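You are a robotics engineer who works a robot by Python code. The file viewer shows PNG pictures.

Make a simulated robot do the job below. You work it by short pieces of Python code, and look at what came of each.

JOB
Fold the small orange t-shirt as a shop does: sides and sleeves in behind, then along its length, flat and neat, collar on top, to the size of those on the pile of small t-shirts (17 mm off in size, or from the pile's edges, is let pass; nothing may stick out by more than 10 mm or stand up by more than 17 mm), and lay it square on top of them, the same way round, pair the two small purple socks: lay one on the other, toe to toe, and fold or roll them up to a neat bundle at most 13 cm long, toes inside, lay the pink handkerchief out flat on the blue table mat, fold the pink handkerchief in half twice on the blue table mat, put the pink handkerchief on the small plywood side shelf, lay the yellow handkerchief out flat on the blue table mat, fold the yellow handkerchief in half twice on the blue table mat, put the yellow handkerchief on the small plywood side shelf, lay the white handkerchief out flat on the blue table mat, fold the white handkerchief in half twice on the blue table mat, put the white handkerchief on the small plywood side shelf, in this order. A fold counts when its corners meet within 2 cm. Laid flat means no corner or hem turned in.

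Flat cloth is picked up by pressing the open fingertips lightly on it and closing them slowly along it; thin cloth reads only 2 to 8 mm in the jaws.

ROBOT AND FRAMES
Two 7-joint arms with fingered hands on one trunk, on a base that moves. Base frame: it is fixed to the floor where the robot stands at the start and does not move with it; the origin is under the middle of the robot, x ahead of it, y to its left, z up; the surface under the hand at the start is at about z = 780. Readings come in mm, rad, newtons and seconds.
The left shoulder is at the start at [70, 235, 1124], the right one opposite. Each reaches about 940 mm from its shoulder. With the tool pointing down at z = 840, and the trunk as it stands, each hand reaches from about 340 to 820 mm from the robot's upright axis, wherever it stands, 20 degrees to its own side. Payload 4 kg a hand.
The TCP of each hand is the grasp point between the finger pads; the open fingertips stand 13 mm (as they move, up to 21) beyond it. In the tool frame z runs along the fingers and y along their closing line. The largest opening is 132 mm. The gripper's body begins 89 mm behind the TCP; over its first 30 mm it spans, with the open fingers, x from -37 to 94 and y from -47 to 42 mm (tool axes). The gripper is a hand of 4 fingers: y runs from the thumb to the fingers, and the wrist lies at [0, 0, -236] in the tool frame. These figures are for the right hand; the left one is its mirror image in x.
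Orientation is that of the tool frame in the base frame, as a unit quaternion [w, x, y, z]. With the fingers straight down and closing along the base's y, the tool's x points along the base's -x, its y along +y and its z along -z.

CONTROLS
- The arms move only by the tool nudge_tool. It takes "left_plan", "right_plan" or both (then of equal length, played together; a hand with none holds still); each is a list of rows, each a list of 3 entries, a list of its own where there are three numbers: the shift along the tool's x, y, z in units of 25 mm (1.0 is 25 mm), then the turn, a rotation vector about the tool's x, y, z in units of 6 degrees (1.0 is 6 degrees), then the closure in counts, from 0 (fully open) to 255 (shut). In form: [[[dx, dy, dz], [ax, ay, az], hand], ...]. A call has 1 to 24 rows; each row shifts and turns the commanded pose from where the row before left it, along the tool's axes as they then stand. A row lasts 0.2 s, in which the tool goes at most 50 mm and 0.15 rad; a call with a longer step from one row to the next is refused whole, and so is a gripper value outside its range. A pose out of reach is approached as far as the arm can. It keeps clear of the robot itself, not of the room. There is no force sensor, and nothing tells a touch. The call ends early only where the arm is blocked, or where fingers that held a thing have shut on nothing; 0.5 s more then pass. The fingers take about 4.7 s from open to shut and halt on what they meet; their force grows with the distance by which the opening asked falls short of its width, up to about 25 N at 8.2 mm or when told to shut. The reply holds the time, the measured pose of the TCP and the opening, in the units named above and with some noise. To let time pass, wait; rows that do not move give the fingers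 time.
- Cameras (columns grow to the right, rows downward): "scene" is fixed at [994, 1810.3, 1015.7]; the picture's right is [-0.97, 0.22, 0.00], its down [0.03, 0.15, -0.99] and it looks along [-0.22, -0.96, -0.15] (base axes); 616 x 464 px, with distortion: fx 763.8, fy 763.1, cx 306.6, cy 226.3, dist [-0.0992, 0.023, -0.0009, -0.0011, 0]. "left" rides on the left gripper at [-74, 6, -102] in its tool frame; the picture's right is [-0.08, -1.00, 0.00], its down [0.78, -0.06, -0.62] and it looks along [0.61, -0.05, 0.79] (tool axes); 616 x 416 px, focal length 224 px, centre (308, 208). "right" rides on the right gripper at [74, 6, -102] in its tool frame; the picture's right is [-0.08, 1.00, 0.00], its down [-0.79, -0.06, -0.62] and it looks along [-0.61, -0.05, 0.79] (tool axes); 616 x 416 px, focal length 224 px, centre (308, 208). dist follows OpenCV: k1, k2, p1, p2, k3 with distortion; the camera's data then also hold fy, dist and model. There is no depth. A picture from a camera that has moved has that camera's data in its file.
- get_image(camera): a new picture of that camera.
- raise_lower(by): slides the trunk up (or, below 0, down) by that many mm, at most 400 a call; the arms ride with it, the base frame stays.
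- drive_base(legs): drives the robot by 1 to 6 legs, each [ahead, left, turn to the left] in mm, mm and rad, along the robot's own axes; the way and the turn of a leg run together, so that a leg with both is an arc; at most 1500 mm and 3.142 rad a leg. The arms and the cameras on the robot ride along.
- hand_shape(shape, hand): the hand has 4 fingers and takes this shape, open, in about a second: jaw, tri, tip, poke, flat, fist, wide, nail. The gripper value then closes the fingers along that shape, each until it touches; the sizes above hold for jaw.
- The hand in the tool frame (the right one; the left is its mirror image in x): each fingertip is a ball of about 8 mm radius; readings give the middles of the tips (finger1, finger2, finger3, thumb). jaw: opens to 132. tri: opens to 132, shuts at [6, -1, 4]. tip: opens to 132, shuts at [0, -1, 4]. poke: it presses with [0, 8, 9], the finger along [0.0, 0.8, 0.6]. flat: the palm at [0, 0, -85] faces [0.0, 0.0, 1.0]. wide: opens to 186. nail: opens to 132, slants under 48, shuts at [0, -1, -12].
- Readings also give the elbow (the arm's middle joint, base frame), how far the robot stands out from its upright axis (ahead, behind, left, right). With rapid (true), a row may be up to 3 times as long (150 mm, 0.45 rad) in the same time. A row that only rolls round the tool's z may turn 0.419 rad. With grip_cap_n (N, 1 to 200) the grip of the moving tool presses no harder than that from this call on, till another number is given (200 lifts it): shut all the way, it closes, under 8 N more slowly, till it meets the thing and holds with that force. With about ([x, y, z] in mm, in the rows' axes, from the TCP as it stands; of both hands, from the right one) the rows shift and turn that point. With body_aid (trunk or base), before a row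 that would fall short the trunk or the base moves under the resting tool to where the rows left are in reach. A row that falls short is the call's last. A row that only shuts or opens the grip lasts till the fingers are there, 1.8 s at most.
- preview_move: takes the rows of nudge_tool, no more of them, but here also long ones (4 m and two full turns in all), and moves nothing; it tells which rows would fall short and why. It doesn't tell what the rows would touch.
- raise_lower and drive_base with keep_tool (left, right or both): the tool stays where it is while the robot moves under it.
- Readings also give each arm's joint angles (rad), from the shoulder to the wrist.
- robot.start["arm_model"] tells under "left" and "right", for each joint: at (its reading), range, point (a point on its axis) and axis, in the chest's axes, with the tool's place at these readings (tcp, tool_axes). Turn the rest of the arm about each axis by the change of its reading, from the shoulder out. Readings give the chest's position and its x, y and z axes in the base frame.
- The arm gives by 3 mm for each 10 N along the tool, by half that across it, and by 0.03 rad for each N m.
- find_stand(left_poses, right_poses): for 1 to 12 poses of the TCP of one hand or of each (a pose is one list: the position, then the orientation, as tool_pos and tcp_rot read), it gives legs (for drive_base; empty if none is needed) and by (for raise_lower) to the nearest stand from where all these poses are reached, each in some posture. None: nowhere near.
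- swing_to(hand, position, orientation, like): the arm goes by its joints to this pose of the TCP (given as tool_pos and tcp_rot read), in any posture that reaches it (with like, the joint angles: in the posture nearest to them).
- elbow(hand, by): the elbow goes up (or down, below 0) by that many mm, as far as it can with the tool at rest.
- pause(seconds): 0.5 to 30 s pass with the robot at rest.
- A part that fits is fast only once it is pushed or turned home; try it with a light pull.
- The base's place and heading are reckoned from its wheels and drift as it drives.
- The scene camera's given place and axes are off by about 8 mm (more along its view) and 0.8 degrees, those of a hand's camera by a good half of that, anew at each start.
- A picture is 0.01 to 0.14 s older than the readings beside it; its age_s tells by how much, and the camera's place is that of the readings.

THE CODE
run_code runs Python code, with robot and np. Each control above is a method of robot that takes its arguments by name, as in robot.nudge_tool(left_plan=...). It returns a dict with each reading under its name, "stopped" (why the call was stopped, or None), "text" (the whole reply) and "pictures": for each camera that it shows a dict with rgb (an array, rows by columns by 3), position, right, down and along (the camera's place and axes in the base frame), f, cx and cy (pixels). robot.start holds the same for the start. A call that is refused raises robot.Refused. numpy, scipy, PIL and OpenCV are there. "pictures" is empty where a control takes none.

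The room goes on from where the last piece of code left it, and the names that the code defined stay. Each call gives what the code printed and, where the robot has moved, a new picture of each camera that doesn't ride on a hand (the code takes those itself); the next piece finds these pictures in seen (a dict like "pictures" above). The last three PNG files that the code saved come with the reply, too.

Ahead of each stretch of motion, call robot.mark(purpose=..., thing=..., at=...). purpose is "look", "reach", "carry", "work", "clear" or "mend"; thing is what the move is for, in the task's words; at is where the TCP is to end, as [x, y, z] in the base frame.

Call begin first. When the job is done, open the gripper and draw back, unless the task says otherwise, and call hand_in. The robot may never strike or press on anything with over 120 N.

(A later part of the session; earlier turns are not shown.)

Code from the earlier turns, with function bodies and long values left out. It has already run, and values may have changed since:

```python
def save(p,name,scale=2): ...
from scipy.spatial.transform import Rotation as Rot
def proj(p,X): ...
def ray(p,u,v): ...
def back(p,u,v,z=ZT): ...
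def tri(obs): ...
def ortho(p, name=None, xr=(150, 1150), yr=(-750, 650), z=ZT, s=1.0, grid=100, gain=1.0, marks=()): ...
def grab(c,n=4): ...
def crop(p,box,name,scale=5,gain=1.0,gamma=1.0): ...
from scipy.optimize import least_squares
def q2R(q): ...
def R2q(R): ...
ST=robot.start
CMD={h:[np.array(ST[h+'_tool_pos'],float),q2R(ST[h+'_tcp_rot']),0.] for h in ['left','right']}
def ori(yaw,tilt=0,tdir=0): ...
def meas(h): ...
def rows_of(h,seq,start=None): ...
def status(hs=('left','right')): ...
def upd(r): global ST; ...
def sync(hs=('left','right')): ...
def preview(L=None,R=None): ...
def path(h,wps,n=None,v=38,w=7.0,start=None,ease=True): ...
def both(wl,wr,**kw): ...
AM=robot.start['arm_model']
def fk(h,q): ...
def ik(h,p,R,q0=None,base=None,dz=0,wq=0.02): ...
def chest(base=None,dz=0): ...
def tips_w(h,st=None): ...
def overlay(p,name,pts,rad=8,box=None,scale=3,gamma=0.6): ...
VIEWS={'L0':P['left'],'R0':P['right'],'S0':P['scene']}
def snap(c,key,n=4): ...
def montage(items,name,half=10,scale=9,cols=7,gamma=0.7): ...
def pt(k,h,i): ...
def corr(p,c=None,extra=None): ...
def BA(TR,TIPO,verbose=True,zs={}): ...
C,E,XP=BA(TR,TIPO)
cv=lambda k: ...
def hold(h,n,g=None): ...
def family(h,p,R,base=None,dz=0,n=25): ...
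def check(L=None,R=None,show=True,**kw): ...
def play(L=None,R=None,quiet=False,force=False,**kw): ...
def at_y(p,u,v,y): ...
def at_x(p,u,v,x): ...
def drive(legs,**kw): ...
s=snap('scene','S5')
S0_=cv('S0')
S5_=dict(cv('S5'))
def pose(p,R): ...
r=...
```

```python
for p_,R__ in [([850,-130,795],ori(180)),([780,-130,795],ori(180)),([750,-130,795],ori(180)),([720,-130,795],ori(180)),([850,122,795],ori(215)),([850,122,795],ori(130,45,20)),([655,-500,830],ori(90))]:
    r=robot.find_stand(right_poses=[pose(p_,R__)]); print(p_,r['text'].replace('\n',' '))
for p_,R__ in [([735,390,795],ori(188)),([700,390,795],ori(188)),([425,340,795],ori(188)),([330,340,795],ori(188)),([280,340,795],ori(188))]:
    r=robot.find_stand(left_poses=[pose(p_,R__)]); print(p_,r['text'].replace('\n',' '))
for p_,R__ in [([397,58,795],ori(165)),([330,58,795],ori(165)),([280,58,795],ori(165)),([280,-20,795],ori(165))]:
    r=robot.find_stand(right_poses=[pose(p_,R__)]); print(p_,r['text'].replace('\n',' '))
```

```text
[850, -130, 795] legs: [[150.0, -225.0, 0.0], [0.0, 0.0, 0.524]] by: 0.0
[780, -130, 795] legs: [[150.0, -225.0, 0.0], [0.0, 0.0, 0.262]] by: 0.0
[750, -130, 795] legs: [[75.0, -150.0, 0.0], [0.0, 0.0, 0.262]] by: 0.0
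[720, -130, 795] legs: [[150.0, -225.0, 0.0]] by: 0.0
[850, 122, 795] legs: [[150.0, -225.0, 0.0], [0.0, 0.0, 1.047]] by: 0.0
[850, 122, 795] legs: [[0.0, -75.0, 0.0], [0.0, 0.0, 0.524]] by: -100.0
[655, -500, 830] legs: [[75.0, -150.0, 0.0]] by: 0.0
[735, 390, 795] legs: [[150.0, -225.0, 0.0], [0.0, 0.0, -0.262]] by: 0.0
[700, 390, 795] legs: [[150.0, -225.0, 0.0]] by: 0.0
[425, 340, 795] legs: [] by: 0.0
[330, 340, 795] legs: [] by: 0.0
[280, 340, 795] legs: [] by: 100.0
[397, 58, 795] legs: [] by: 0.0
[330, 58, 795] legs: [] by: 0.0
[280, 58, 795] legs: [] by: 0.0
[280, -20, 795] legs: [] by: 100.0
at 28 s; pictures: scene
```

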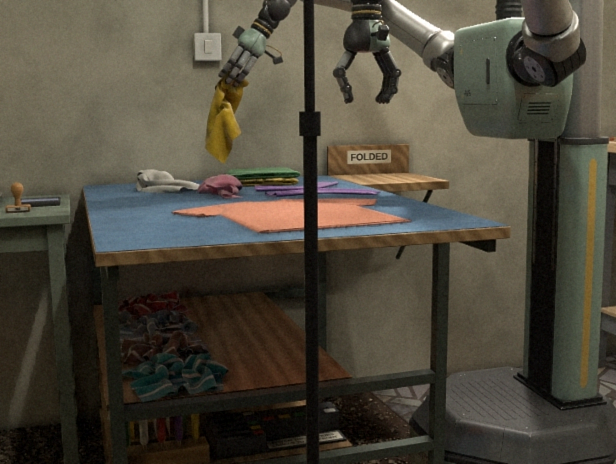

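```python
Rd=ori(100,48,0); pd=np.array([850,-95,1070.])
family('right',pd,Rd)
q0=np.array(ST['right_joint angles'])
for guess in [[1.9,0.6,-2.0,1.0,-0.8,0.3,0.5],[1.5,0.8,-1.5,1.0,-0.8,0.3,0.5]]:
    q1,e,a,pts=ik('right',pd,Rd,q0=guess); print(np.round(q1,2).tolist(),e,a,pts[3])
    c,A=chest()
    for t in np.linspace(0,1,7):
        tt,Rr,pp=fk('right',q0+(q1-q0)*t); print('  ',A@tt+c,(A@Rr)[:,2]*10,A@pp[3]+c)
```

```text
[ 1.11 -0.01 -0.05  1.28 -0.24 -1.54 -1.46] [ 407. -130.  992.] 0.39
[ 1.16  0.03 -0.01  1.22 -0.7  -1.52 -1.04] [ 413. -145. 1009.] 0.43
[ 1.16 -0.09 -0.14  1.2   0.78 -1.51 -2.36] [ 411.  -96. 1010.] 0.31
[ 1.31  0.17 -0.2   1.06 -1.22 -1.32 -0.43] [ 422. -185. 1058.] 0.24
[ 1.35  0.21 -0.3   1.03 -1.28 -1.23 -0.31] [ 422. -197. 1072.] 0.19
[ 1.4   0.26 -0.44  1.02 -1.31 -1.12 -0.19] [ 421. -211. 1088.] 0.16
[ 1.5   0.35 -0.72  1.02 -1.31 -0.89 -0.02] [ 417. -233. 1120.] 0.15
[ 1.52  0.36 -0.77  1.02 -1.31 -0.86  0.01] [ 417. -236. 1124.] 0.16
[ 1.55  0.38 -0.84  1.02 -1.3  -0.81  0.04] [ 415. -240. 1132.] 0.16
[ 1.59  0.4  -0.93  1.03 -1.29 -0.74  0.09] [ 413. -245. 1143.] 0.18
[ 1.61  0.41 -0.98  1.03 -1.28 -0.71  0.11] [ 412. -247. 1148.] 0.19
[ 1.68  0.43 -1.14  1.05 -1.25 -0.59  0.19] [ 408. -253. 1167.] 0.22
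[ 2.02  0.43 -1.86  1.14 -1.   -0.15  0.54] [ 385. -252. 1252.] 0.46
[2.08, 0.41, -2.0, 1.16, -0.93, -0.07, 0.62] 0.0012881183660911517 0.00010623103877922672 [ 379.  -246.4 1269.2]
   [ 696.8 -278.  1093.5] [ 5.8 -0.  -8.2] [ 250.5 -375.5 1309.9]
   [ 617.5 -514.2 1095.2] [ 6.4 -1.4 -7.6] [ 140.8 -446.1 1266. ]
   [ 573.1 -582.4  972.2] [ 6.5 -0.5 -7.6] [ 104.6 -479.2 1162.2]
   [ 635.4 -481.5  855.9] [ 6.3  1.7 -7.6] [ 161.4 -469.3 1071.7]
   [ 734.7 -297.6  842.8] [ 5.8  3.3 -7.5] [ 271.4 -419.8 1058.4]
   [ 804.  -145.8  918.4] [ 5.8  2.8 -7.7] [ 363.1 -341.  1137.1]
   [ 849.9  -94.9 1070. ] [ 7.4  0.  -6.7] [ 379.  -246.4 1269.2]
[1.9, 0.45, -1.62, 1.11, -1.1, -0.28, 0.42] 0.003038043202876343 0.00024532721547818146 [ 393.1 -257.7 1223.7]
   [ 696.8 -278.  1093.5] [ 5.8 -0.  -8.2] [ 250.5 -375.5 1309.9]
   [ 622.4 -513.5 1109.1] [ 6.5 -1.7 -7.4] [ 145.2 -444.3 1268.1]
   [ 569.7 -602.2 1001.2] [ 6.4 -1.3 -7.5] [ 105.4 -478.2 1169.5]
   [ 619.1 -533.5  881.5] [ 6.4  0.5 -7.7] [ 151.6 -472.1 1076.4]
   [ 723.2 -368.7  853.8] [ 6.1  2.1 -7.7] [ 254.9 -427.5 1048. ]
   [ 806.4 -200.2  925.8] [ 6.1  2.  -7.7] [ 354.2 -352.2 1105.7]
   [ 849.9  -94.9 1070. ] [ 7.4  0.  -6.7] [ 393.1 -257.7 1223.7]
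at 28 s; pictures: none, as the robot has not moved
```

```python
for x1,x2,t1,t2 in [(840,790,65,50),(820,780,65,50),(800,770,65,50),(820,780,75,60)]:
    full=path('right',[([x1-30,-170,1085],ori(95,t1-10,5),255),([x1,-92,1010],ori(100,t1,8),255),([x1-5,-90,930],ori(100,t1-5,8),255),([x2,-90,840],ori(100,t2,8),255)],v=30)
    print(x1,len(full),check(R=full))
```

```text
right hand would fall short: row 12, 13, 14, 15, 16 (row 12: joint 1, 2 at its end (1 is at the shoulder); short by 15.0 mm and 0.017 rad; another posture of the arm reaches the last pose; with body_aid the robot looks for a place from which the rows are in reach)
840 18 False
right hand would fall short: row 14, 15, 16, 17 (row 14: joint 1, 2 at its end (1 is at the shoulder); short by 26.0 mm and 0.035 rad; another posture of the arm reaches the last pose; with body_aid the robot looks for a place from which the rows are in reach)
820 18 False
right hand would fall short: row 14, 15, 16, 17 (row 14: joint 1, 2 at its end (1 is at the shoulder); short by 15.0 mm and 0.035 rad; another posture of the arm reaches the last pose; with body_aid the robot looks for a place from which the rows are in reach)
800 17 False
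right hand would fall short: row 13, 14, 15, 16, 17 (row 13: joint 1, 2 at its end (1 is at the shoulder); short by 10.0 mm and 0.0 rad; another posture of the arm reaches the last pose; with body_aid the robot looks for a place from which the rows are in reach)
820 18 False
at 28 s; pictures: scene
```

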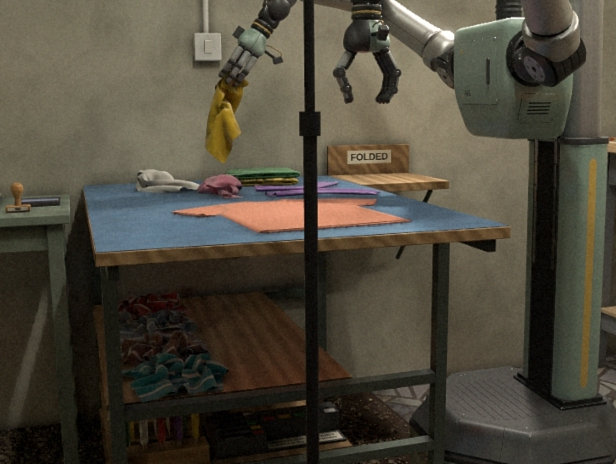

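```python
def swing(h,p,R,like=None):
    kw=dict(hand=h,position=[float(v) for v in p],orientation=R2q(R))
    if like is not None: kw['like']=[float(v) for v in like]
    r=robot.swing_to(**kw); upd(r)
    print([l for l in r['text'].split('\n') if not l.startswith(('time_s','left_','right_','trunk travel','chest ','robot x','stands')) and 'joints allow' not in l])
    CMD[h][0]=np.array(p,float); CMD[h][1]=R; status([h])
robot.mark(purpose='carry',thing='yellow handkerchief',at=[810,-90,840])
pd=np.array([850,-95,1100.])
q1,e,a,pts=ik('right',pd,Rd,q0=[1.9,0.6,-1.8,1.0,-0.8,0.3,0.5]); print(np.round(q1,2).tolist())
swing('right',pd,Rd,q1)
s=snap('scene','S6'); crop(s,(100,20,370,230),'b.png',4,gamma=0.7)
```

```text
[2.07, 0.4, -1.89, 1.09, -1.02, -0.08, 0.54]
Traceback (most recent call last):
  File "code22", line 11, in <module>
    swing('right',pd,Rd,q1)
    ~~~~~^^^^^^^^^^^^^^^^^^
  File "code22", line 5, in swing
    r=robot.swing_to(**kw); upd(r)
Refused: it found no way there; nothing moved
at 28 s; pictures: scene
```

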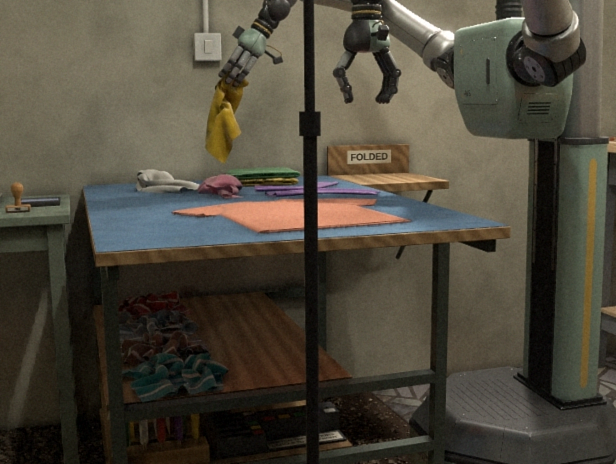

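```python
# preview with the targets shifted up by the trunk's drop
for dz in [100,140,180]:
  for x1,x2,t1,t2 in [(830,790,50,45),(810,780,45,40)]:
    full=path('right',[([x1-40,-170,1090],ori(95,t1-5,10),255),([x1,-92,1075],ori(100,t1,15),255),([x1-10,-92,930+dz],ori(100,t1,15),255),([x2,-90,840+dz],ori(100,t2,15),255)],v=30)
    print(dz,x1,len(full),check(R=full))
```

```text
right hand would fall short: row 9 (row 9: joint 1, 2 at its end (1 is at the shoulder); short by 9.0 mm and 0.017 rad; another posture of the arm reaches the last pose; with body_aid the robot looks for a place from which the rows are in reach)
100 830 15 False
right hand would fall short: row 8 (row 8: joint 1, 2 at its end (1 is at the shoulder); short by 11.0 mm and 0.017 rad; another posture of the arm reaches the last pose; with body_aid the robot looks for a place from which the rows are in reach)
100 810 15 False
right hand would fall short: row 9 (row 9: joint 1, 2 at its end (1 is at the shoulder); short by 10.0 mm and 0.017 rad; another posture of the arm reaches the last pose; with body_aid the robot looks for a place from which the rows are in reach)
140 830 14 False
right hand would fall short: row 8 (row 8: joint 1, 2 at its end (1 is at the shoulder); short by 10.0 mm and 0.017 rad; another posture of the arm reaches the last pose; with body_aid the robot looks for a place from which the rows are in reach)
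140 810 14 False
right hand would fall short: row 9 (row 9: joint 1, 2 at its end (1 is at the shoulder); short by 9.0 mm and 0.017 rad; another posture of the arm reaches the last pose; with body_aid the robot looks for a place from which the rows are in reach)
180 830 15 False
right hand would fall short: row 8, 9 (row 8: joint 1, 2 at its end (1 is at the shoulder); short by 6.0 mm and 0.0 rad; another posture of the arm reaches the last pose; with body_aid the robot looks for a place from which the rows are in reach)
180 810 15 False
at 28 s; pictures: scene
```

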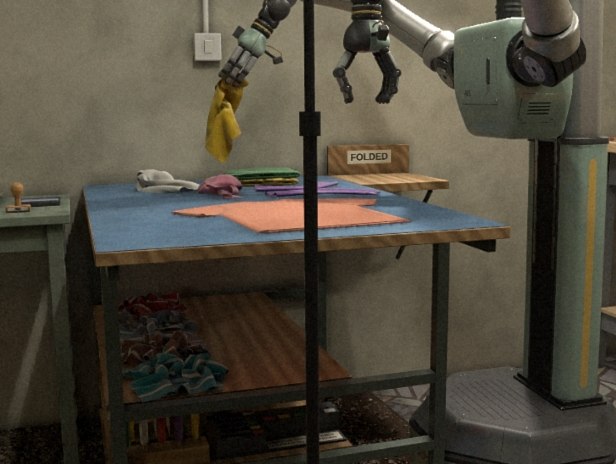

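```python
for dz in [60,100,140]:
  for x1,x2,t1,t2,td in [(810,780,60,55,40),(800,770,65,55,50),(820,790,70,65,35)]:
    full=path('right',[([x1-40,-170,1090],ori(100,t1-10,td*0.7),255),([x1,-92,1075],ori(110,t1,td),255),([x1-10,-92,940+dz],ori(110,t1,td),255),([x2,-90,840+dz],ori(110,t2,td),255)],v=30)
    print(dz,x1,len(full),check(R=full))
```

```text
every row is in reach
60 810 16 True
every row is in reach
60 800 16 True
every row is in reach
60 820 16 True
every row is in reach
100 810 15 True
every row is in reach
100 800 15 True
every row is in reach
100 820 15 True
every row is in reach
140 810 14 True
every row is in reach
140 800 14 True
every row is in reach
140 820 14 True
at 28 s; pictures: scene
```

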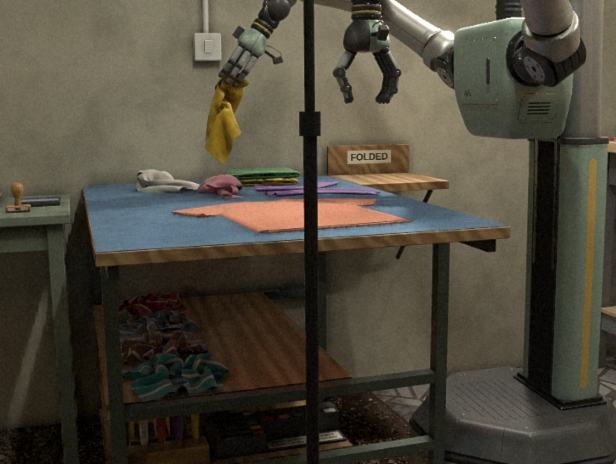

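```python
def lowest(h,p,R,w=60):
    sx=1 if h=='right' else -1
    pts=dict(cam=[sx*94,6,-100],cam2=[sx*78,6,-86],camy1=[sx*85,22,-92],camy2=[sx*85,-12,-92],fing=[0,w/2+16,8],f1=[31,w/2+8,8],f3=[-31,w/2+8,8],th=[0,-w/2-18,8],kn=[31,80,-50],kn2=[-31,80,-50],kt=[0,-80,-50],body=[0,47,-100],body2=[0,-47,-100],b3=[-sx*40,0,-100])
    o={k:R.apply(v)+p for k,v in pts.items()}; k=min(o,key=lambda k:o[k][2]); return k,o[k]
for x1,x2,t1,t2,td,yw in [(820,780,65,55,40,150),(820,780,70,62,40,160),(810,770,65,55,50,150),(830,785,72,65,45,170)]:
    full=path('right',[([x1-40,-170,1090],ori(110,t1-10,td*0.7),255),([x1,-92,1060],ori((yw+110)/2,t1,td),255),([x1-5,-92,950],ori(yw-8,t1,td),255),([x2,-90,848],ori(yw,t2,td),255)],v=30)
    print(x1,len(full),check(R=full),lowest('right',*full[-1][:2]))
```

```text
right hand would fall short: row 15, 16, 17 (row 15: joint 1, 2 at its end (1 is at the shoulder); short by 27.0 mm and 0.052 rad; another posture of the arm reaches the last pose; with body_aid the robot looks for a place from which the rows are in reach)
820 18 False ('f1', array([750.4, -82.1, 808.9]))
right hand would fall short: row 15, 16, 17, 19 (row 15: joint 1, 2 at its end (1 is at the shoulder); short by 25.0 mm and 0.052 rad; another posture of the arm reaches the last pose; with body_aid the robot looks for a place from which the rows are in reach)
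820 19 False ('f1', array([757.7, -86. , 803.8]))
right hand would fall short: row 13, 14, 15, 17 (row 13: joint 1, 2 at its end (1 is at the shoulder); short by 9.0 mm and 0.017 rad; another posture of the arm reaches the last pose; with body_aid the robot looks for a place from which the rows are in reach)
810 18 False ('f1', array([736. , -80.7, 813. ]))
right hand would fall short: row 14, 15, 16 (row 14: joint 1, 2 at its end (1 is at the shoulder); short by 19.0 mm and 0.052 rad; another posture of the arm reaches the last pose; with body_aid the robot looks for a place from which the rows are in reach)
830 20 False ('f1', array([766.6, -89.5, 801.9]))
at 28 s; pictures: scene
```

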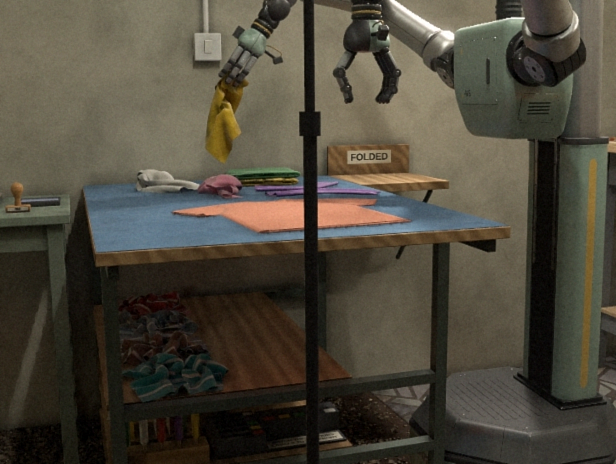

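```python
import io,contextlib
def okq(**k):
    with contextlib.redirect_stdout(io.StringIO()): return check(show=False,**k)
for x1,x2,t1,t2,td,yw,y,z in [(800,760,60,45,45,150,-95,855),(800,760,60,55,55,160,-95,855),(795,750,60,50,55,160,-95,855),(790,745,60,45,55,160,-95,855),(790,770,65,60,60,170,-90,860),(780,750,60,55,65,170,-90,855)]:
    full=path('right',[([x1-40,-170,1090],ori(110,t1-10,td*0.7),255),([x1,y,1060],ori((yw+110)/2,t1,td),255),([x1-12,y,950],ori(yw-8,t1,td),255),([x2,y,z],ori(yw,t2,td),255)],v=30)
    print(x1,x2,len(full),okq(R=full),lowest('right',*full[-1][:2]))
```

```text
800 760 17 True ('f1', array([723.8, -90.6, 821.2]))
800 760 18 False ('f1', array([727.2, -91.9, 817.8]))
795 750 18 False ('f1', array([715.4, -94.5, 819.4]))
790 745 18 False ('f1', array([708.6, -97. , 821.2]))
790 770 19 False ('f1', array([741.2, -89.7, 819.5]))
780 750 19 False ('f1', array([717.1, -92.6, 817.8]))
at 28 s; pictures: scene
```

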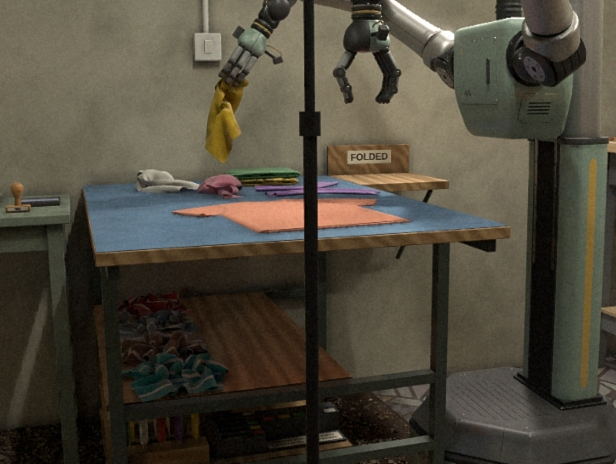

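```python
QN=[2.0,0.45,-2.2,1.2,-1.2,0.5,-0.5]
def margin(h,p,R,base=(0,0,0),dz=0,q0=QN):
    c,A=chest(base,dz); pc=A.T@(np.asarray(p,float)-c); Rc=A.T@R.as_matrix(); rg=np.array(AM[h]['range']); lo,hi=rg[:,0],rg[:,1]
    def f(q):
        t,Rr,_=fk(h,q); m=np.minimum(q-lo,hi-q); return np.concatenate([(t-pc)/3,Rot.from_matrix(Rr@Rc.T).as_rotvec()*100,3*np.maximum(0,0.35-m)])
    s=least_squares(f,np.clip(q0,lo+1e-3,hi-1e-3),bounds=(lo,hi),max_nfev=40); t,Rr,pts=fk(h,s.x)
    e=np.linalg.norm(t-pc)+200*Rot.from_matrix(Rr@Rc.T).magnitude()
    return (np.minimum(s.x-lo,hi-s.x).min() if e<1.5 else -e/100),s.x,A@pts[3]+c
xs=[260,300,340,450,600,640,670,700,730]
print(xs)
for dz in [-120,-60,0,60,120]:
    for y in [-235,-50]:
        print(dz,y,[round(float(margin('right',[x,y,795],ori(180),dz=dz)[0]),2) for x in xs])
```

```text
[260, 300, 340, 450, 600, 640, 670, 700, 730]
-120 -235 [-0.88, -0.5, -0.13, 0.29, 0.27, 0.26, 0.24, 0.18, -0.03]
-120 -50 [-0.11, 0.05, 0.16, 0.35, 0.35, 0.31, 0.25, 0.05, -0.19]
-60 -235 [-0.87, -0.5, -0.12, 0.31, 0.31, 0.3, 0.28, 0.25, 0.09]
-60 -50 [-0.11, 0.05, 0.16, 0.35, 0.35, 0.34, 0.3, 0.16, -0.13]
0 -235 [-0.71, -0.35, 0.0, 0.33, 0.35, 0.34, 0.32, 0.29, 0.16]
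0 -50 [0.0, 0.1, 0.2, 0.35, 0.35, 0.35, 0.33, 0.2, -0.13]
60 -235 [-0.4, -0.08, 0.09, 0.35, 0.35, 0.35, 0.35, 0.33, 0.12]
60 -50 [0.09, 0.18, 0.28, 0.35, 0.35, 0.35, 0.33, 0.14, -0.18]
120 -235 [0.01, 0.1, 0.2, 0.36, 0.35, 0.35, 0.35, 0.35, -0.04]
120 -50 [0.21, 0.29, 0.35, 0.35, 0.39, 0.37, 0.28, -0.04, -0.27]
at 28 s; pictures: none, as the robot has not moved
```

```python
x1,x2,t1,t2,td,yw,y,z=(800,760,60,45,45,150,-95,855)
full=path('right',[([x1-40,-170,1090],ori(110,t1-10,td*0.7),255),([x1,y,1060],ori((yw+110)/2,t1,td),255),([x1-12,y,950],ori(yw-8,t1,td),255),([x2,y,z],ori(yw,t2,td),255)],v=30)
robot.mark(purpose='carry',thing='yellow handkerchief',at=[x2,y,z])
play(R=full)
p=snap('right','R7'); save(p,'a.png'); s=snap('scene','S7'); crop(s,(100,90,370,230),'b.png',5,gamma=0.7); p=snap('left','L7'); crop(p,(260,220,500,380),'c.png',5)
```

```text
right pos [759.3 -95.1 855. ] err [-0.7 -0.1  0. ] rot err deg [-0.   0.1 -0.1] w 0.0 g 255 
   q [-1.121, 2.536, 0.545, 1.442, -0.017, 0.288, 0.082] elbow [345.0, -317.0, 1229.3] 
   tips [[23.2, -6.9, -0.7], [0.2, 14.9, 8.2], [-22.7, -5.5, 0.0], [-0.5, 2.4, -1.9]]
t 31.6 base [-3.0, 103.0, 0.004] chest [14.3, 102.6, 1125.3] stopped None
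at 32 s; pictures: scene, a.png, b.png, c.png
```

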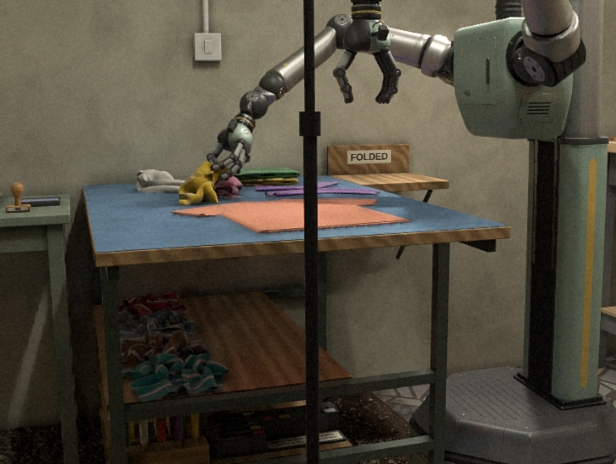

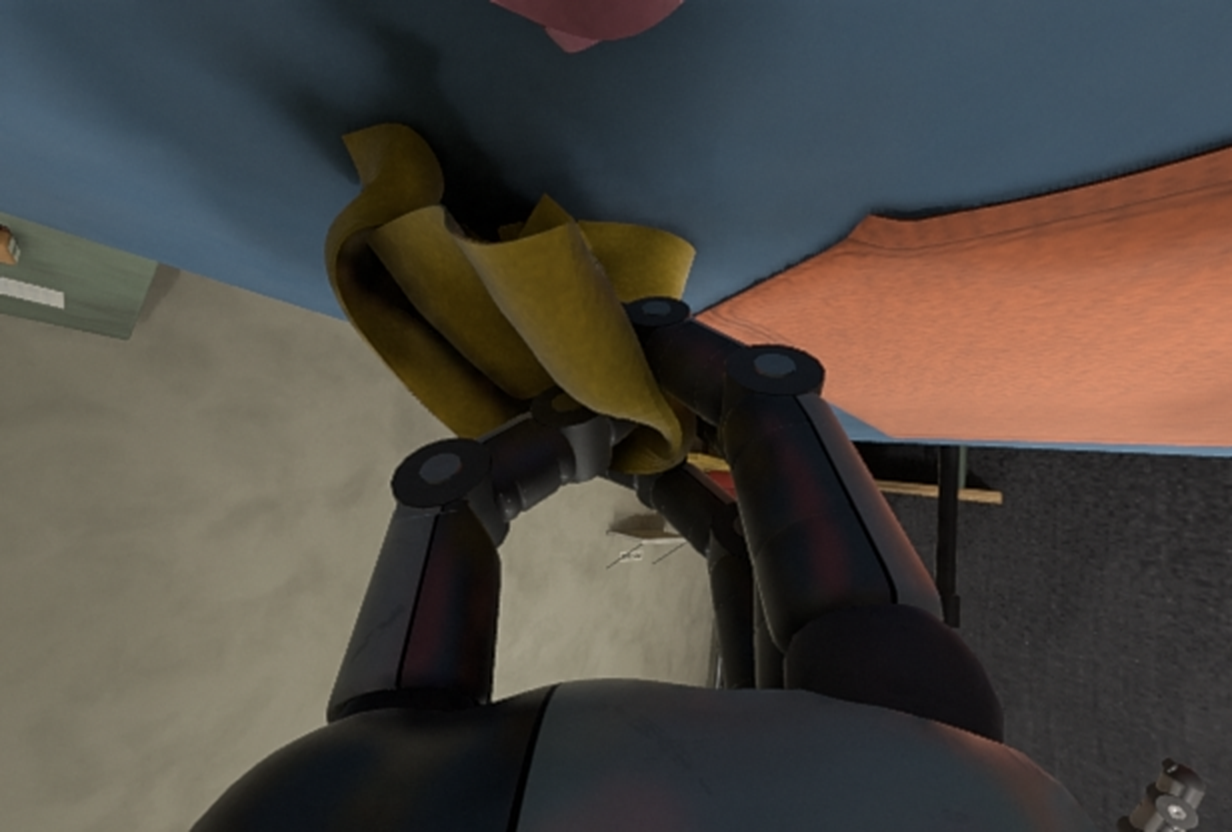

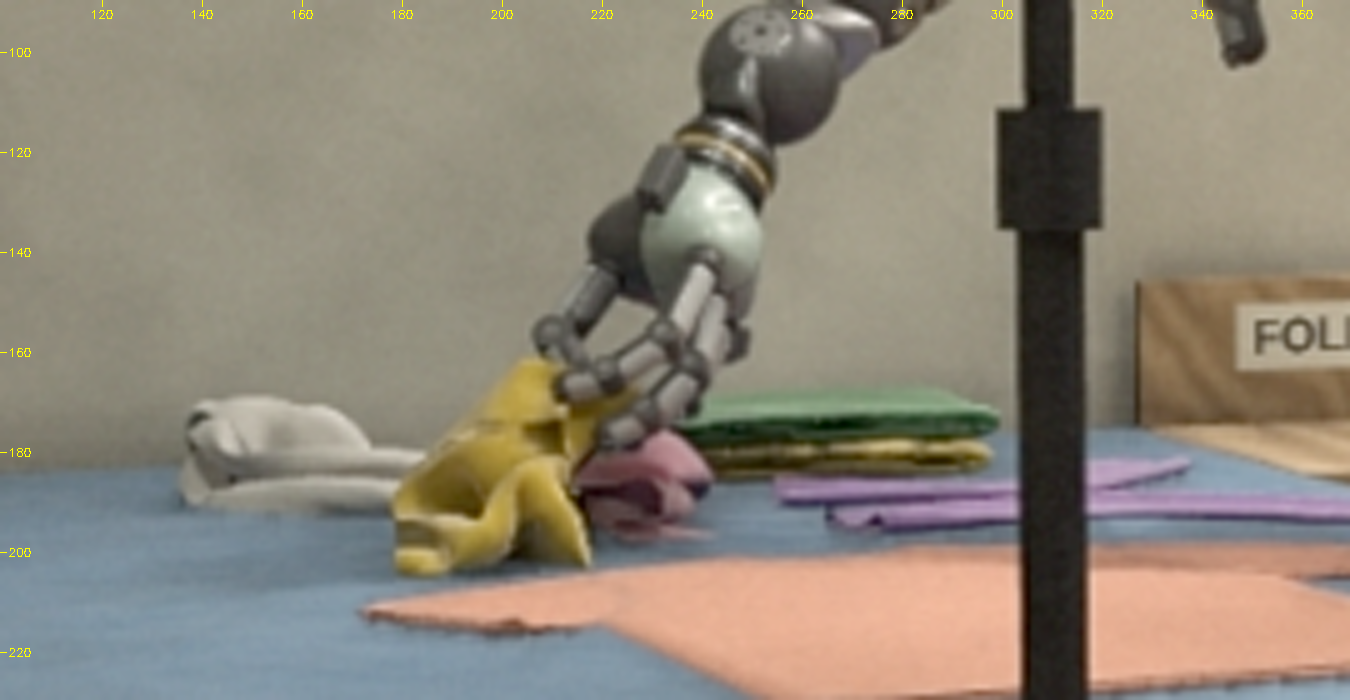

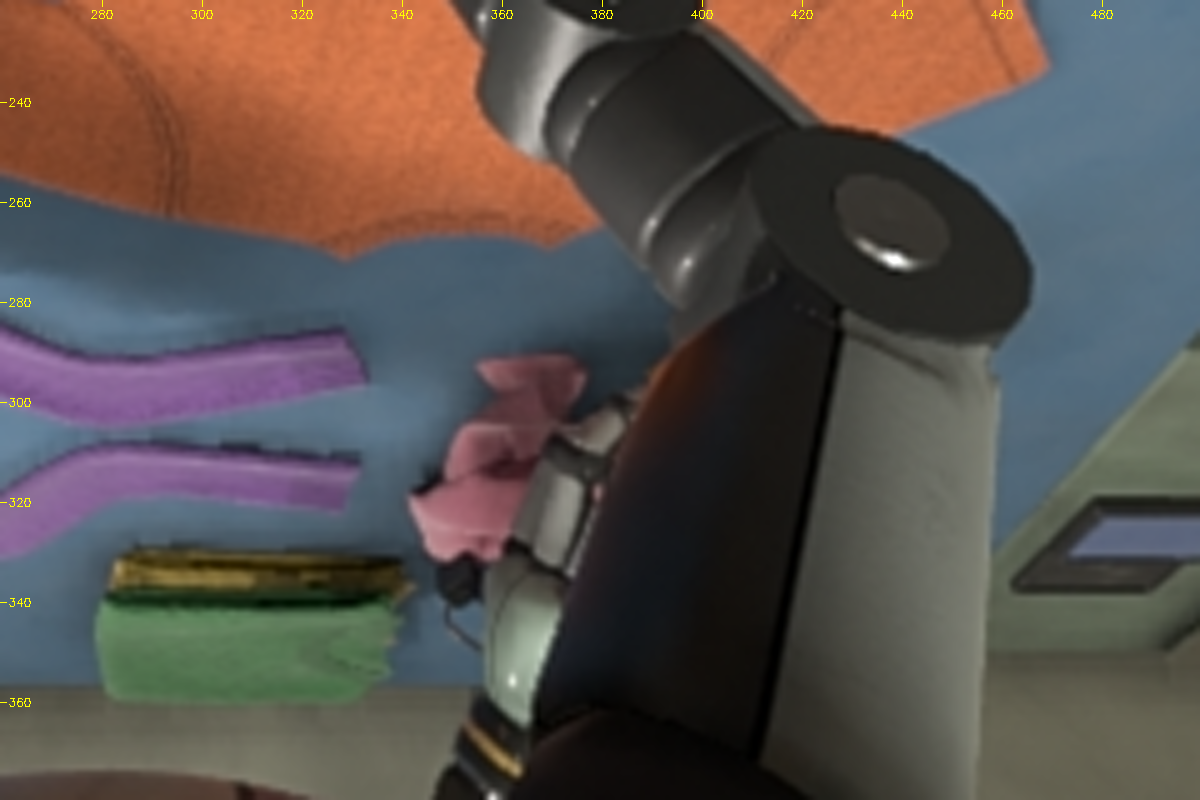

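```python
def swing_eval(h,qa,qb):
    c,A=chest(); T=np.array([A@fk(h,qa+(qb-qa)*t)[0]+c for t in np.linspace(0,1,15)]); a,b=T[0],T[-1]
    s=np.clip((T-a)@(b-a)/((b-a)@(b-a)),0,1); dev=np.linalg.norm(T-a-np.outer(s,b-a),axis=1).max()
    return dev,min(a[2],b[2])-T[:,2].min()
qn=np.array(ST['right_joint angles'])
for pa,Ra in [([560,-250,1000],ori(150,25,30)),([500,-250,1000],ori(160,15,30)),([480,-300,1000],ori(160,15,30)),([520,-300,980],ori(160,30,20)),([480,-200,960],ori(160,30,30))]:
    qa,e,a,_=ik('right',pa,Ra,q0=qn)
    for pb,Rb in [([400,40,880],ori(165)),([400,-20,900],ori(165,20,60)),([420,-100,920],ori(165,20,40)),([440,-150,950],ori(165,30,30))]:
        best=None
        for g in [[1.5,0.9,-1.5,2,-1.2,0.1,-0.4],[2.0,0.9,-2,2,-1.2,0.1,-0.4],[2.6,0.9,-2.4,2,-1,0.1,-0.4],[0.8,0.9,-0.9,2,-1.2,-0.4,-0.4]]:
            qb,e2,a2,_=ik('right',pb,Rb,q0=g)
            if e2<1:
                d=swing_eval('right',qa,qb)
                if best is None or d[1]<best[0][1]: best=(d,qb)
        print(pa,np.round(qa[:3],2).tolist(),round(e,1),pb,np.round(best[0]),np.round(best[1],2).tolist())
```

```text
[560, -250, 1000] [-0.18, 2.43, 0.05] 0.0 [400, 40, 880] [97.  0.] [1.88, 0.41, -1.65, 2.19, -1.45, 0.25, 0.47]
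[560, -250, 1000] [-0.18, 2.43, 0.05] 0.0 [400, -20, 900] [98.  2.] [1.61, 0.91, -1.28, 2.49, -1.45, 0.08, 0.3]
Traceback (most recent call last):
  File "code29", line 16, in <module>
    print(pa,np.round(qa[:3],2).tolist(),round(e,1),pb,np.round(best[0]),np.round(best[1],2).tolist())
                                                                ~~~~^^^
TypeError: 'NoneType' object is not subscriptable
at 32 s; pictures: none, as the robot has not moved
```

```python
robot.mark(purpose='clear',thing='yellow handkerchief',at=[560,-250,1000])
p0,R0,_=CMD['right']
sr=[(p0,R0,140)]+path('right',[(p0+[-35,-35,50],R0,110),([560,-250,1000],ori(150,25,30),150)],v=34)
sr[1]=(sr[1][0],sr[1][1],110)
sl=hold('left',1)+path('left',[([440,345,890],ori(188.6),165)],n=len(sr)-1)
play(L=sl,R=sr)
s=snap('scene','S8'); crop(s,(100,90,370,230),'b.png',5,gamma=0.7); p=snap('right','R8'); save(p,'a.png'); p=snap('left','L8'); save(p,'c.png')
```

```text
left pos [440.3 344.5 889.5] err [ 0.3 -0.5 -0.5] rot err deg [-0.   0.2 -0.2] w 46.2 g 165 
   q [2.347, 0.805, -2.267, 2.222, -1.183, 0.34, -0.12] elbow [268.0, 571.8, 1291.0] 
   tips [[-23.2, 31.6, 4.8], [-0.3, 30.4, 4.9], [22.9, 30.5, 4.9], [0.1, -31.8, 2.9]]
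right pos [ 559.6 -249.9  999.1] err [-0.4  0.1 -0.9] rot err deg [ 0.1 -0.   0.2] w 54.2 g 150 
   q [-0.209, 2.306, 0.176, 1.981, -0.653, 0.469, -0.101] elbow [148.1, -387.1, 1349.9] 
   tips [[22.9, 34.8, 4.7], [0.5, 35.2, 5.2], [-23.2, 33.9, 4.5], [-0.3, -37.2, 2.7]]
t 35.3 base [-3.0, 103.0, 0.004] chest [13.4, 102.3, 1125.5] stopped None
at 35 s; pictures: scene, b.png, a.png, c.png
```

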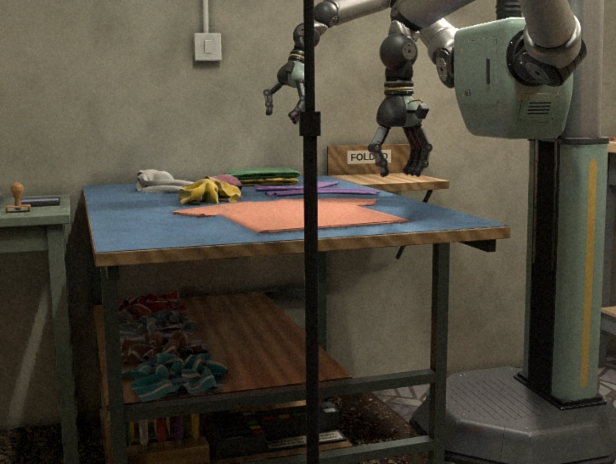

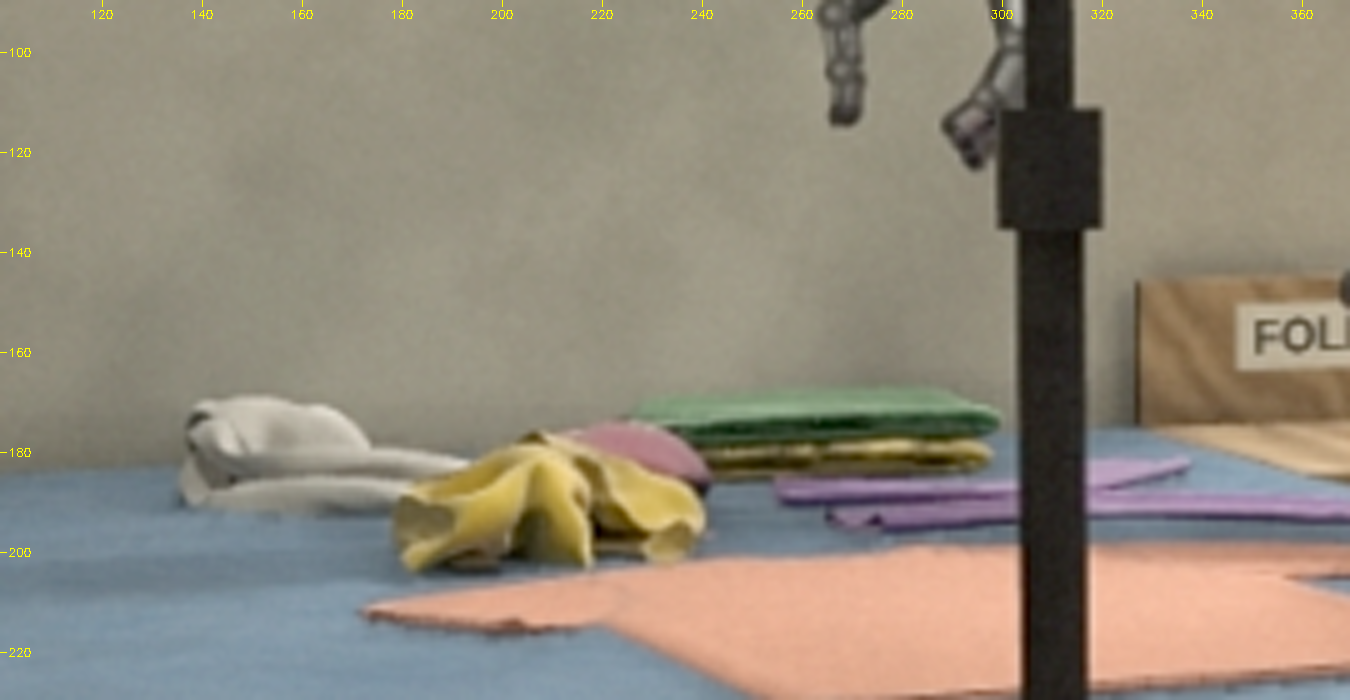

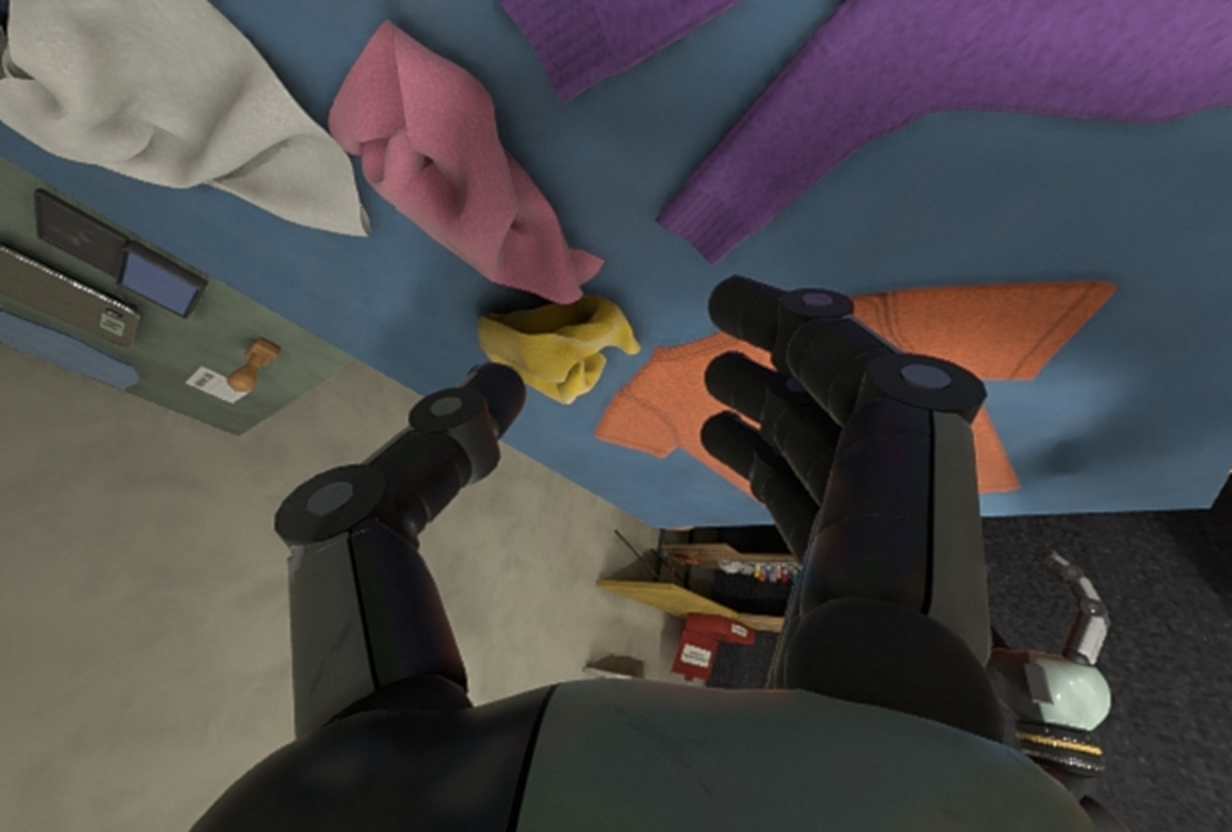

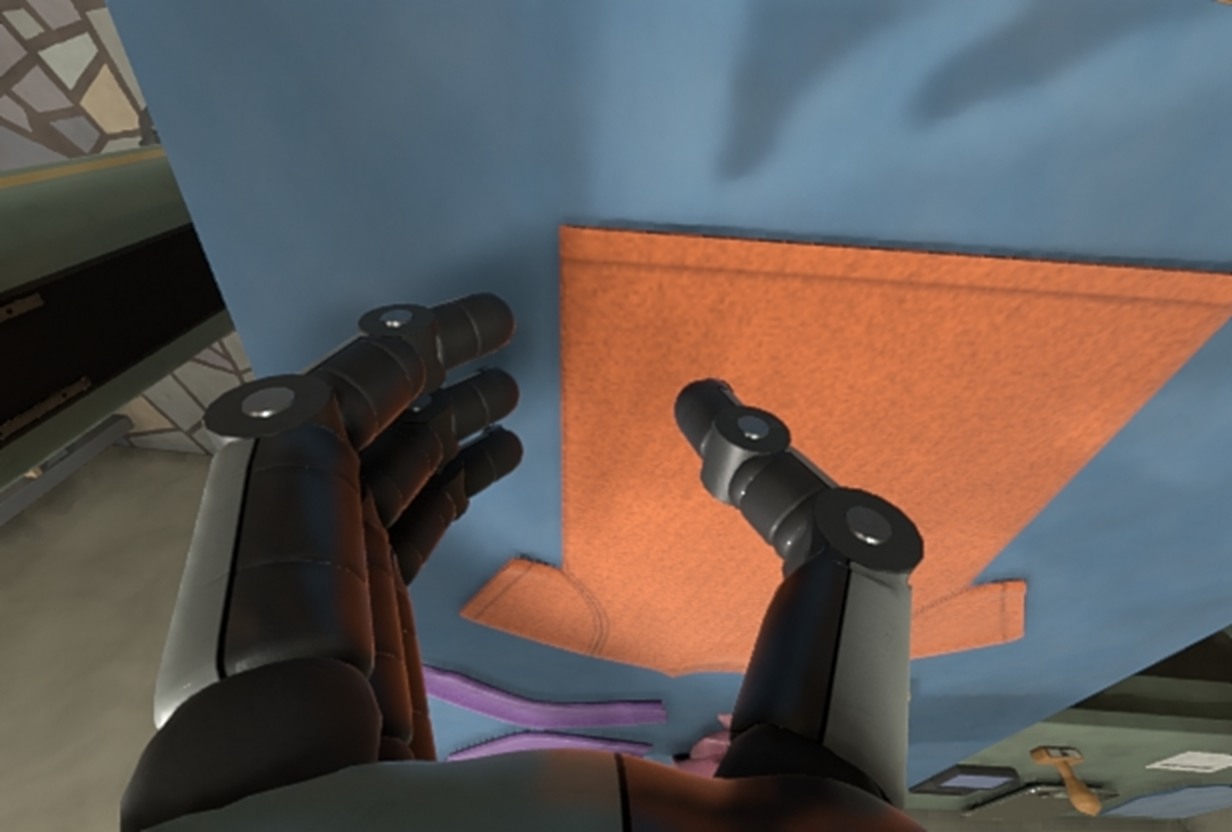

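```python
qa=np.array(ST['right_joint angles']); pb=np.array([400,22,885.]); Rb=ori(188.6)
cands=[]
for g in [[1.5,0.9,-1.5,2,-1.2,0.1,-0.4],[2.0,0.6,-2,2,-1.2,0.1,-0.4],[2.4,0.4,-2.4,2,-1,0.1,-0.4]]:
    qb,e2,a2,pts=ik('right',pb,Rb,q0=g); print(np.round(qb,2).tolist(),round(e2,1),np.round(swing_eval('right',qa,qb)),pts[3]); cands.append(qb)
robot.mark(purpose='reach',thing='small orange t-shirt',at=[385,22,796])
swing('right',pb,Rb,cands[1])
p=snap('right','R9'); save(p,'a.png')
```

```text
[1.9, 0.47, -1.66, 2.22, -1.45, 0.26, 0.03] 0.0 [91.  0.] [ 391.3 -262.3 1222.5]
[2.03, 0.45, -1.8, 2.23, -1.3, 0.3, 0.05] 0.0 [82.  0.] [ 379.6 -257.7 1257.9]
[2.27, 0.37, -2.07, 2.25, -1.0, 0.37, 0.1] 0.0 [89.  0.] [ 349.6 -234.3 1324.1]
[]
right pos [399.7  22.5 885.1] err [-0.3  0.5  0.1] rot err deg [-0.1  0.1 -0. ] w 54.6 g 150 
   q [2.068, 0.445, -1.838, 2.232, -1.262, 0.314, 0.056] elbow [359.0, -254.9, 1272.0] 
   tips [[22.9, 34.8, 4.7], [0.5, 35.2, 5.2], [-23.2, 33.9, 4.5], [-0.3, -37.2, 2.7]]
t 41.3 base [-3.0, 103.0, 0.004] chest [13.7, 103.4, 1124.3] stopped None
at 41 s; pictures: scene, a.png
```

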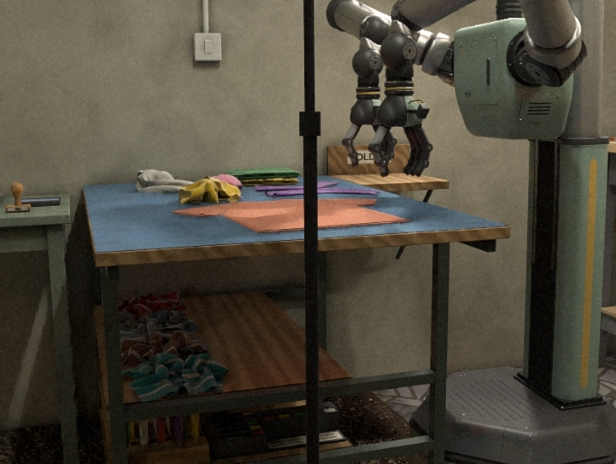

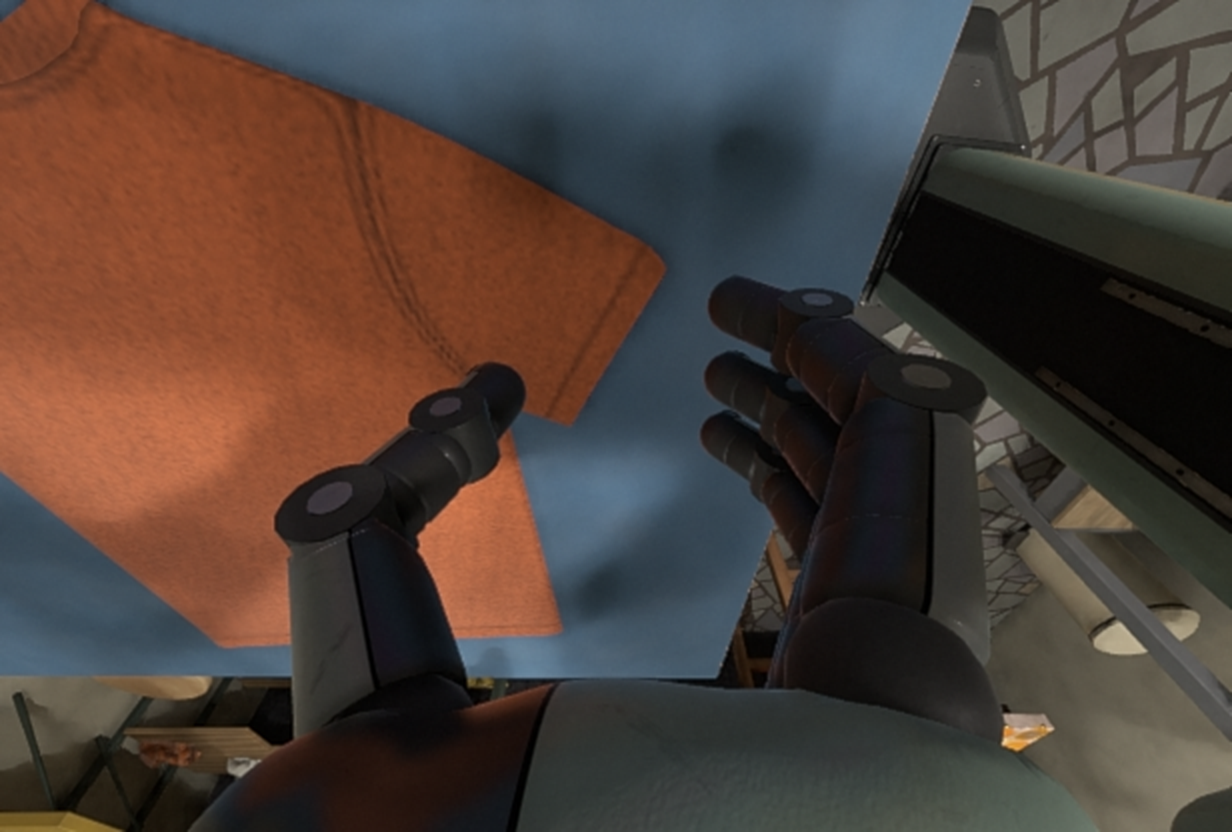

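```python
def guess(X,keys):
    out=[]
    for k in keys:
        uv=proj(cv(k),np.array(X,float))
        if np.isfinite(uv).all() and 5<uv[0]<611 and 5<uv[1]<411: out.append((k,round(float(uv[0]),1),round(float(uv[1]),1)))
    return out
NEW=dict(hemn=guess([416,362,786],['L5','L8','R8','R9']),hemf=guess([742,411,786],['L5','R9','S0']),sl1=guess([373,12,786],['L5','L8','R8','R9']),sl2=guess([415,112,786],['L0','L4','L8','R8','R9']),
 fsl=guess([890,90,786],['L4','L5','L8','R8']),fsl2=guess([819,173,786],['L4','L5','L8','R8','R0']),npn=guess([595,-67,786],['L0','L4','L5','L8']),npf=guess([698,-52,786],['L5','R7','R8','R1']),
 Ac1=guess(XP['Ac1'],['L4','L5','R8']),Ac2=guess(XP['Ac2'],['L4','R8']),cuff1=guess(XP['cuff1'],['R8','R2']),cuff2=guess(XP['cuff2'],['R2']),screw=guess(XP['screw'],['R2']),wc=guess(XP['wc'],['R2']),y1=guess(XP['y1'],['R2']))
print(NEW)
montage([(n,)+o for n,t in NEW.items() for o in t],'a.png',cols=8)
```

```text
{'hemn': [('L5', 238.9, 76.9), ('L8', 280.5, 114.3), ('R8', 513.1, 245.4), ('R9', 282.1, 314.6)], 'hemf': [('L5', 486.7, 53.8), ('R9', 110.4, 319.7), ('S0', 259.5, 230.9)], 'sl1': [('L5', 238.4, 247.3), ('L8', 228.5, 308.0), ('R8', 564.0, 141.4), ('R9', 336.4, 125.7)], 'sl2': [('L0', 226.0, 166.3), ('L4', 247.8, 171.6), ('L8', 256.6, 278.9), ('R8', 518.0, 189.3), ('R9', 286.8, 208.8)], 'fsl': [('L4', 495.8, 196.4), ('L5', 469.4, 233.9), ('L8', 508.9, 318.7), ('R8', 297.5, 217.5)], 'fsl2': [('L4', 484.5, 154.3), ('L5', 456.4, 202.4), ('L8', 510.1, 289.9), ('R8', 333.0, 227.6), ('R0', 547.9, 267.5)], 'npn': [('L0', 320.6, 72.5), ('L4', 333.7, 244.6), ('L5', 328.7, 271.6), ('L8', 334.7, 338.4)], 'npf': [('L5', 369.1, 269.6), ('R7', 443.7, 100.7), ('R8', 329.1, 171.9), ('R1', 578.2, 189.9)], 'Ac1': [('L4', 333.9, 262.8), ('L5', 329.1, 286.5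), ('R8', 357.5, 130.4)], 'Ac2': [('L4', 338.7, 274.4), ('R8', 328.4, 106.5)], 'cuff1': [('R8', 281.8, 48.5), ('R2', 583.6, 104.7)], 'cuff2': [('R2', 522.6, 103.1)], 'screw': [('R2', 279.2, 333.9)], 'wc': [('R2', 329.0, 243.9)], 'y1': [('R2', 376.7, 150.8)]}
at 41 s; pictures: a.png
```

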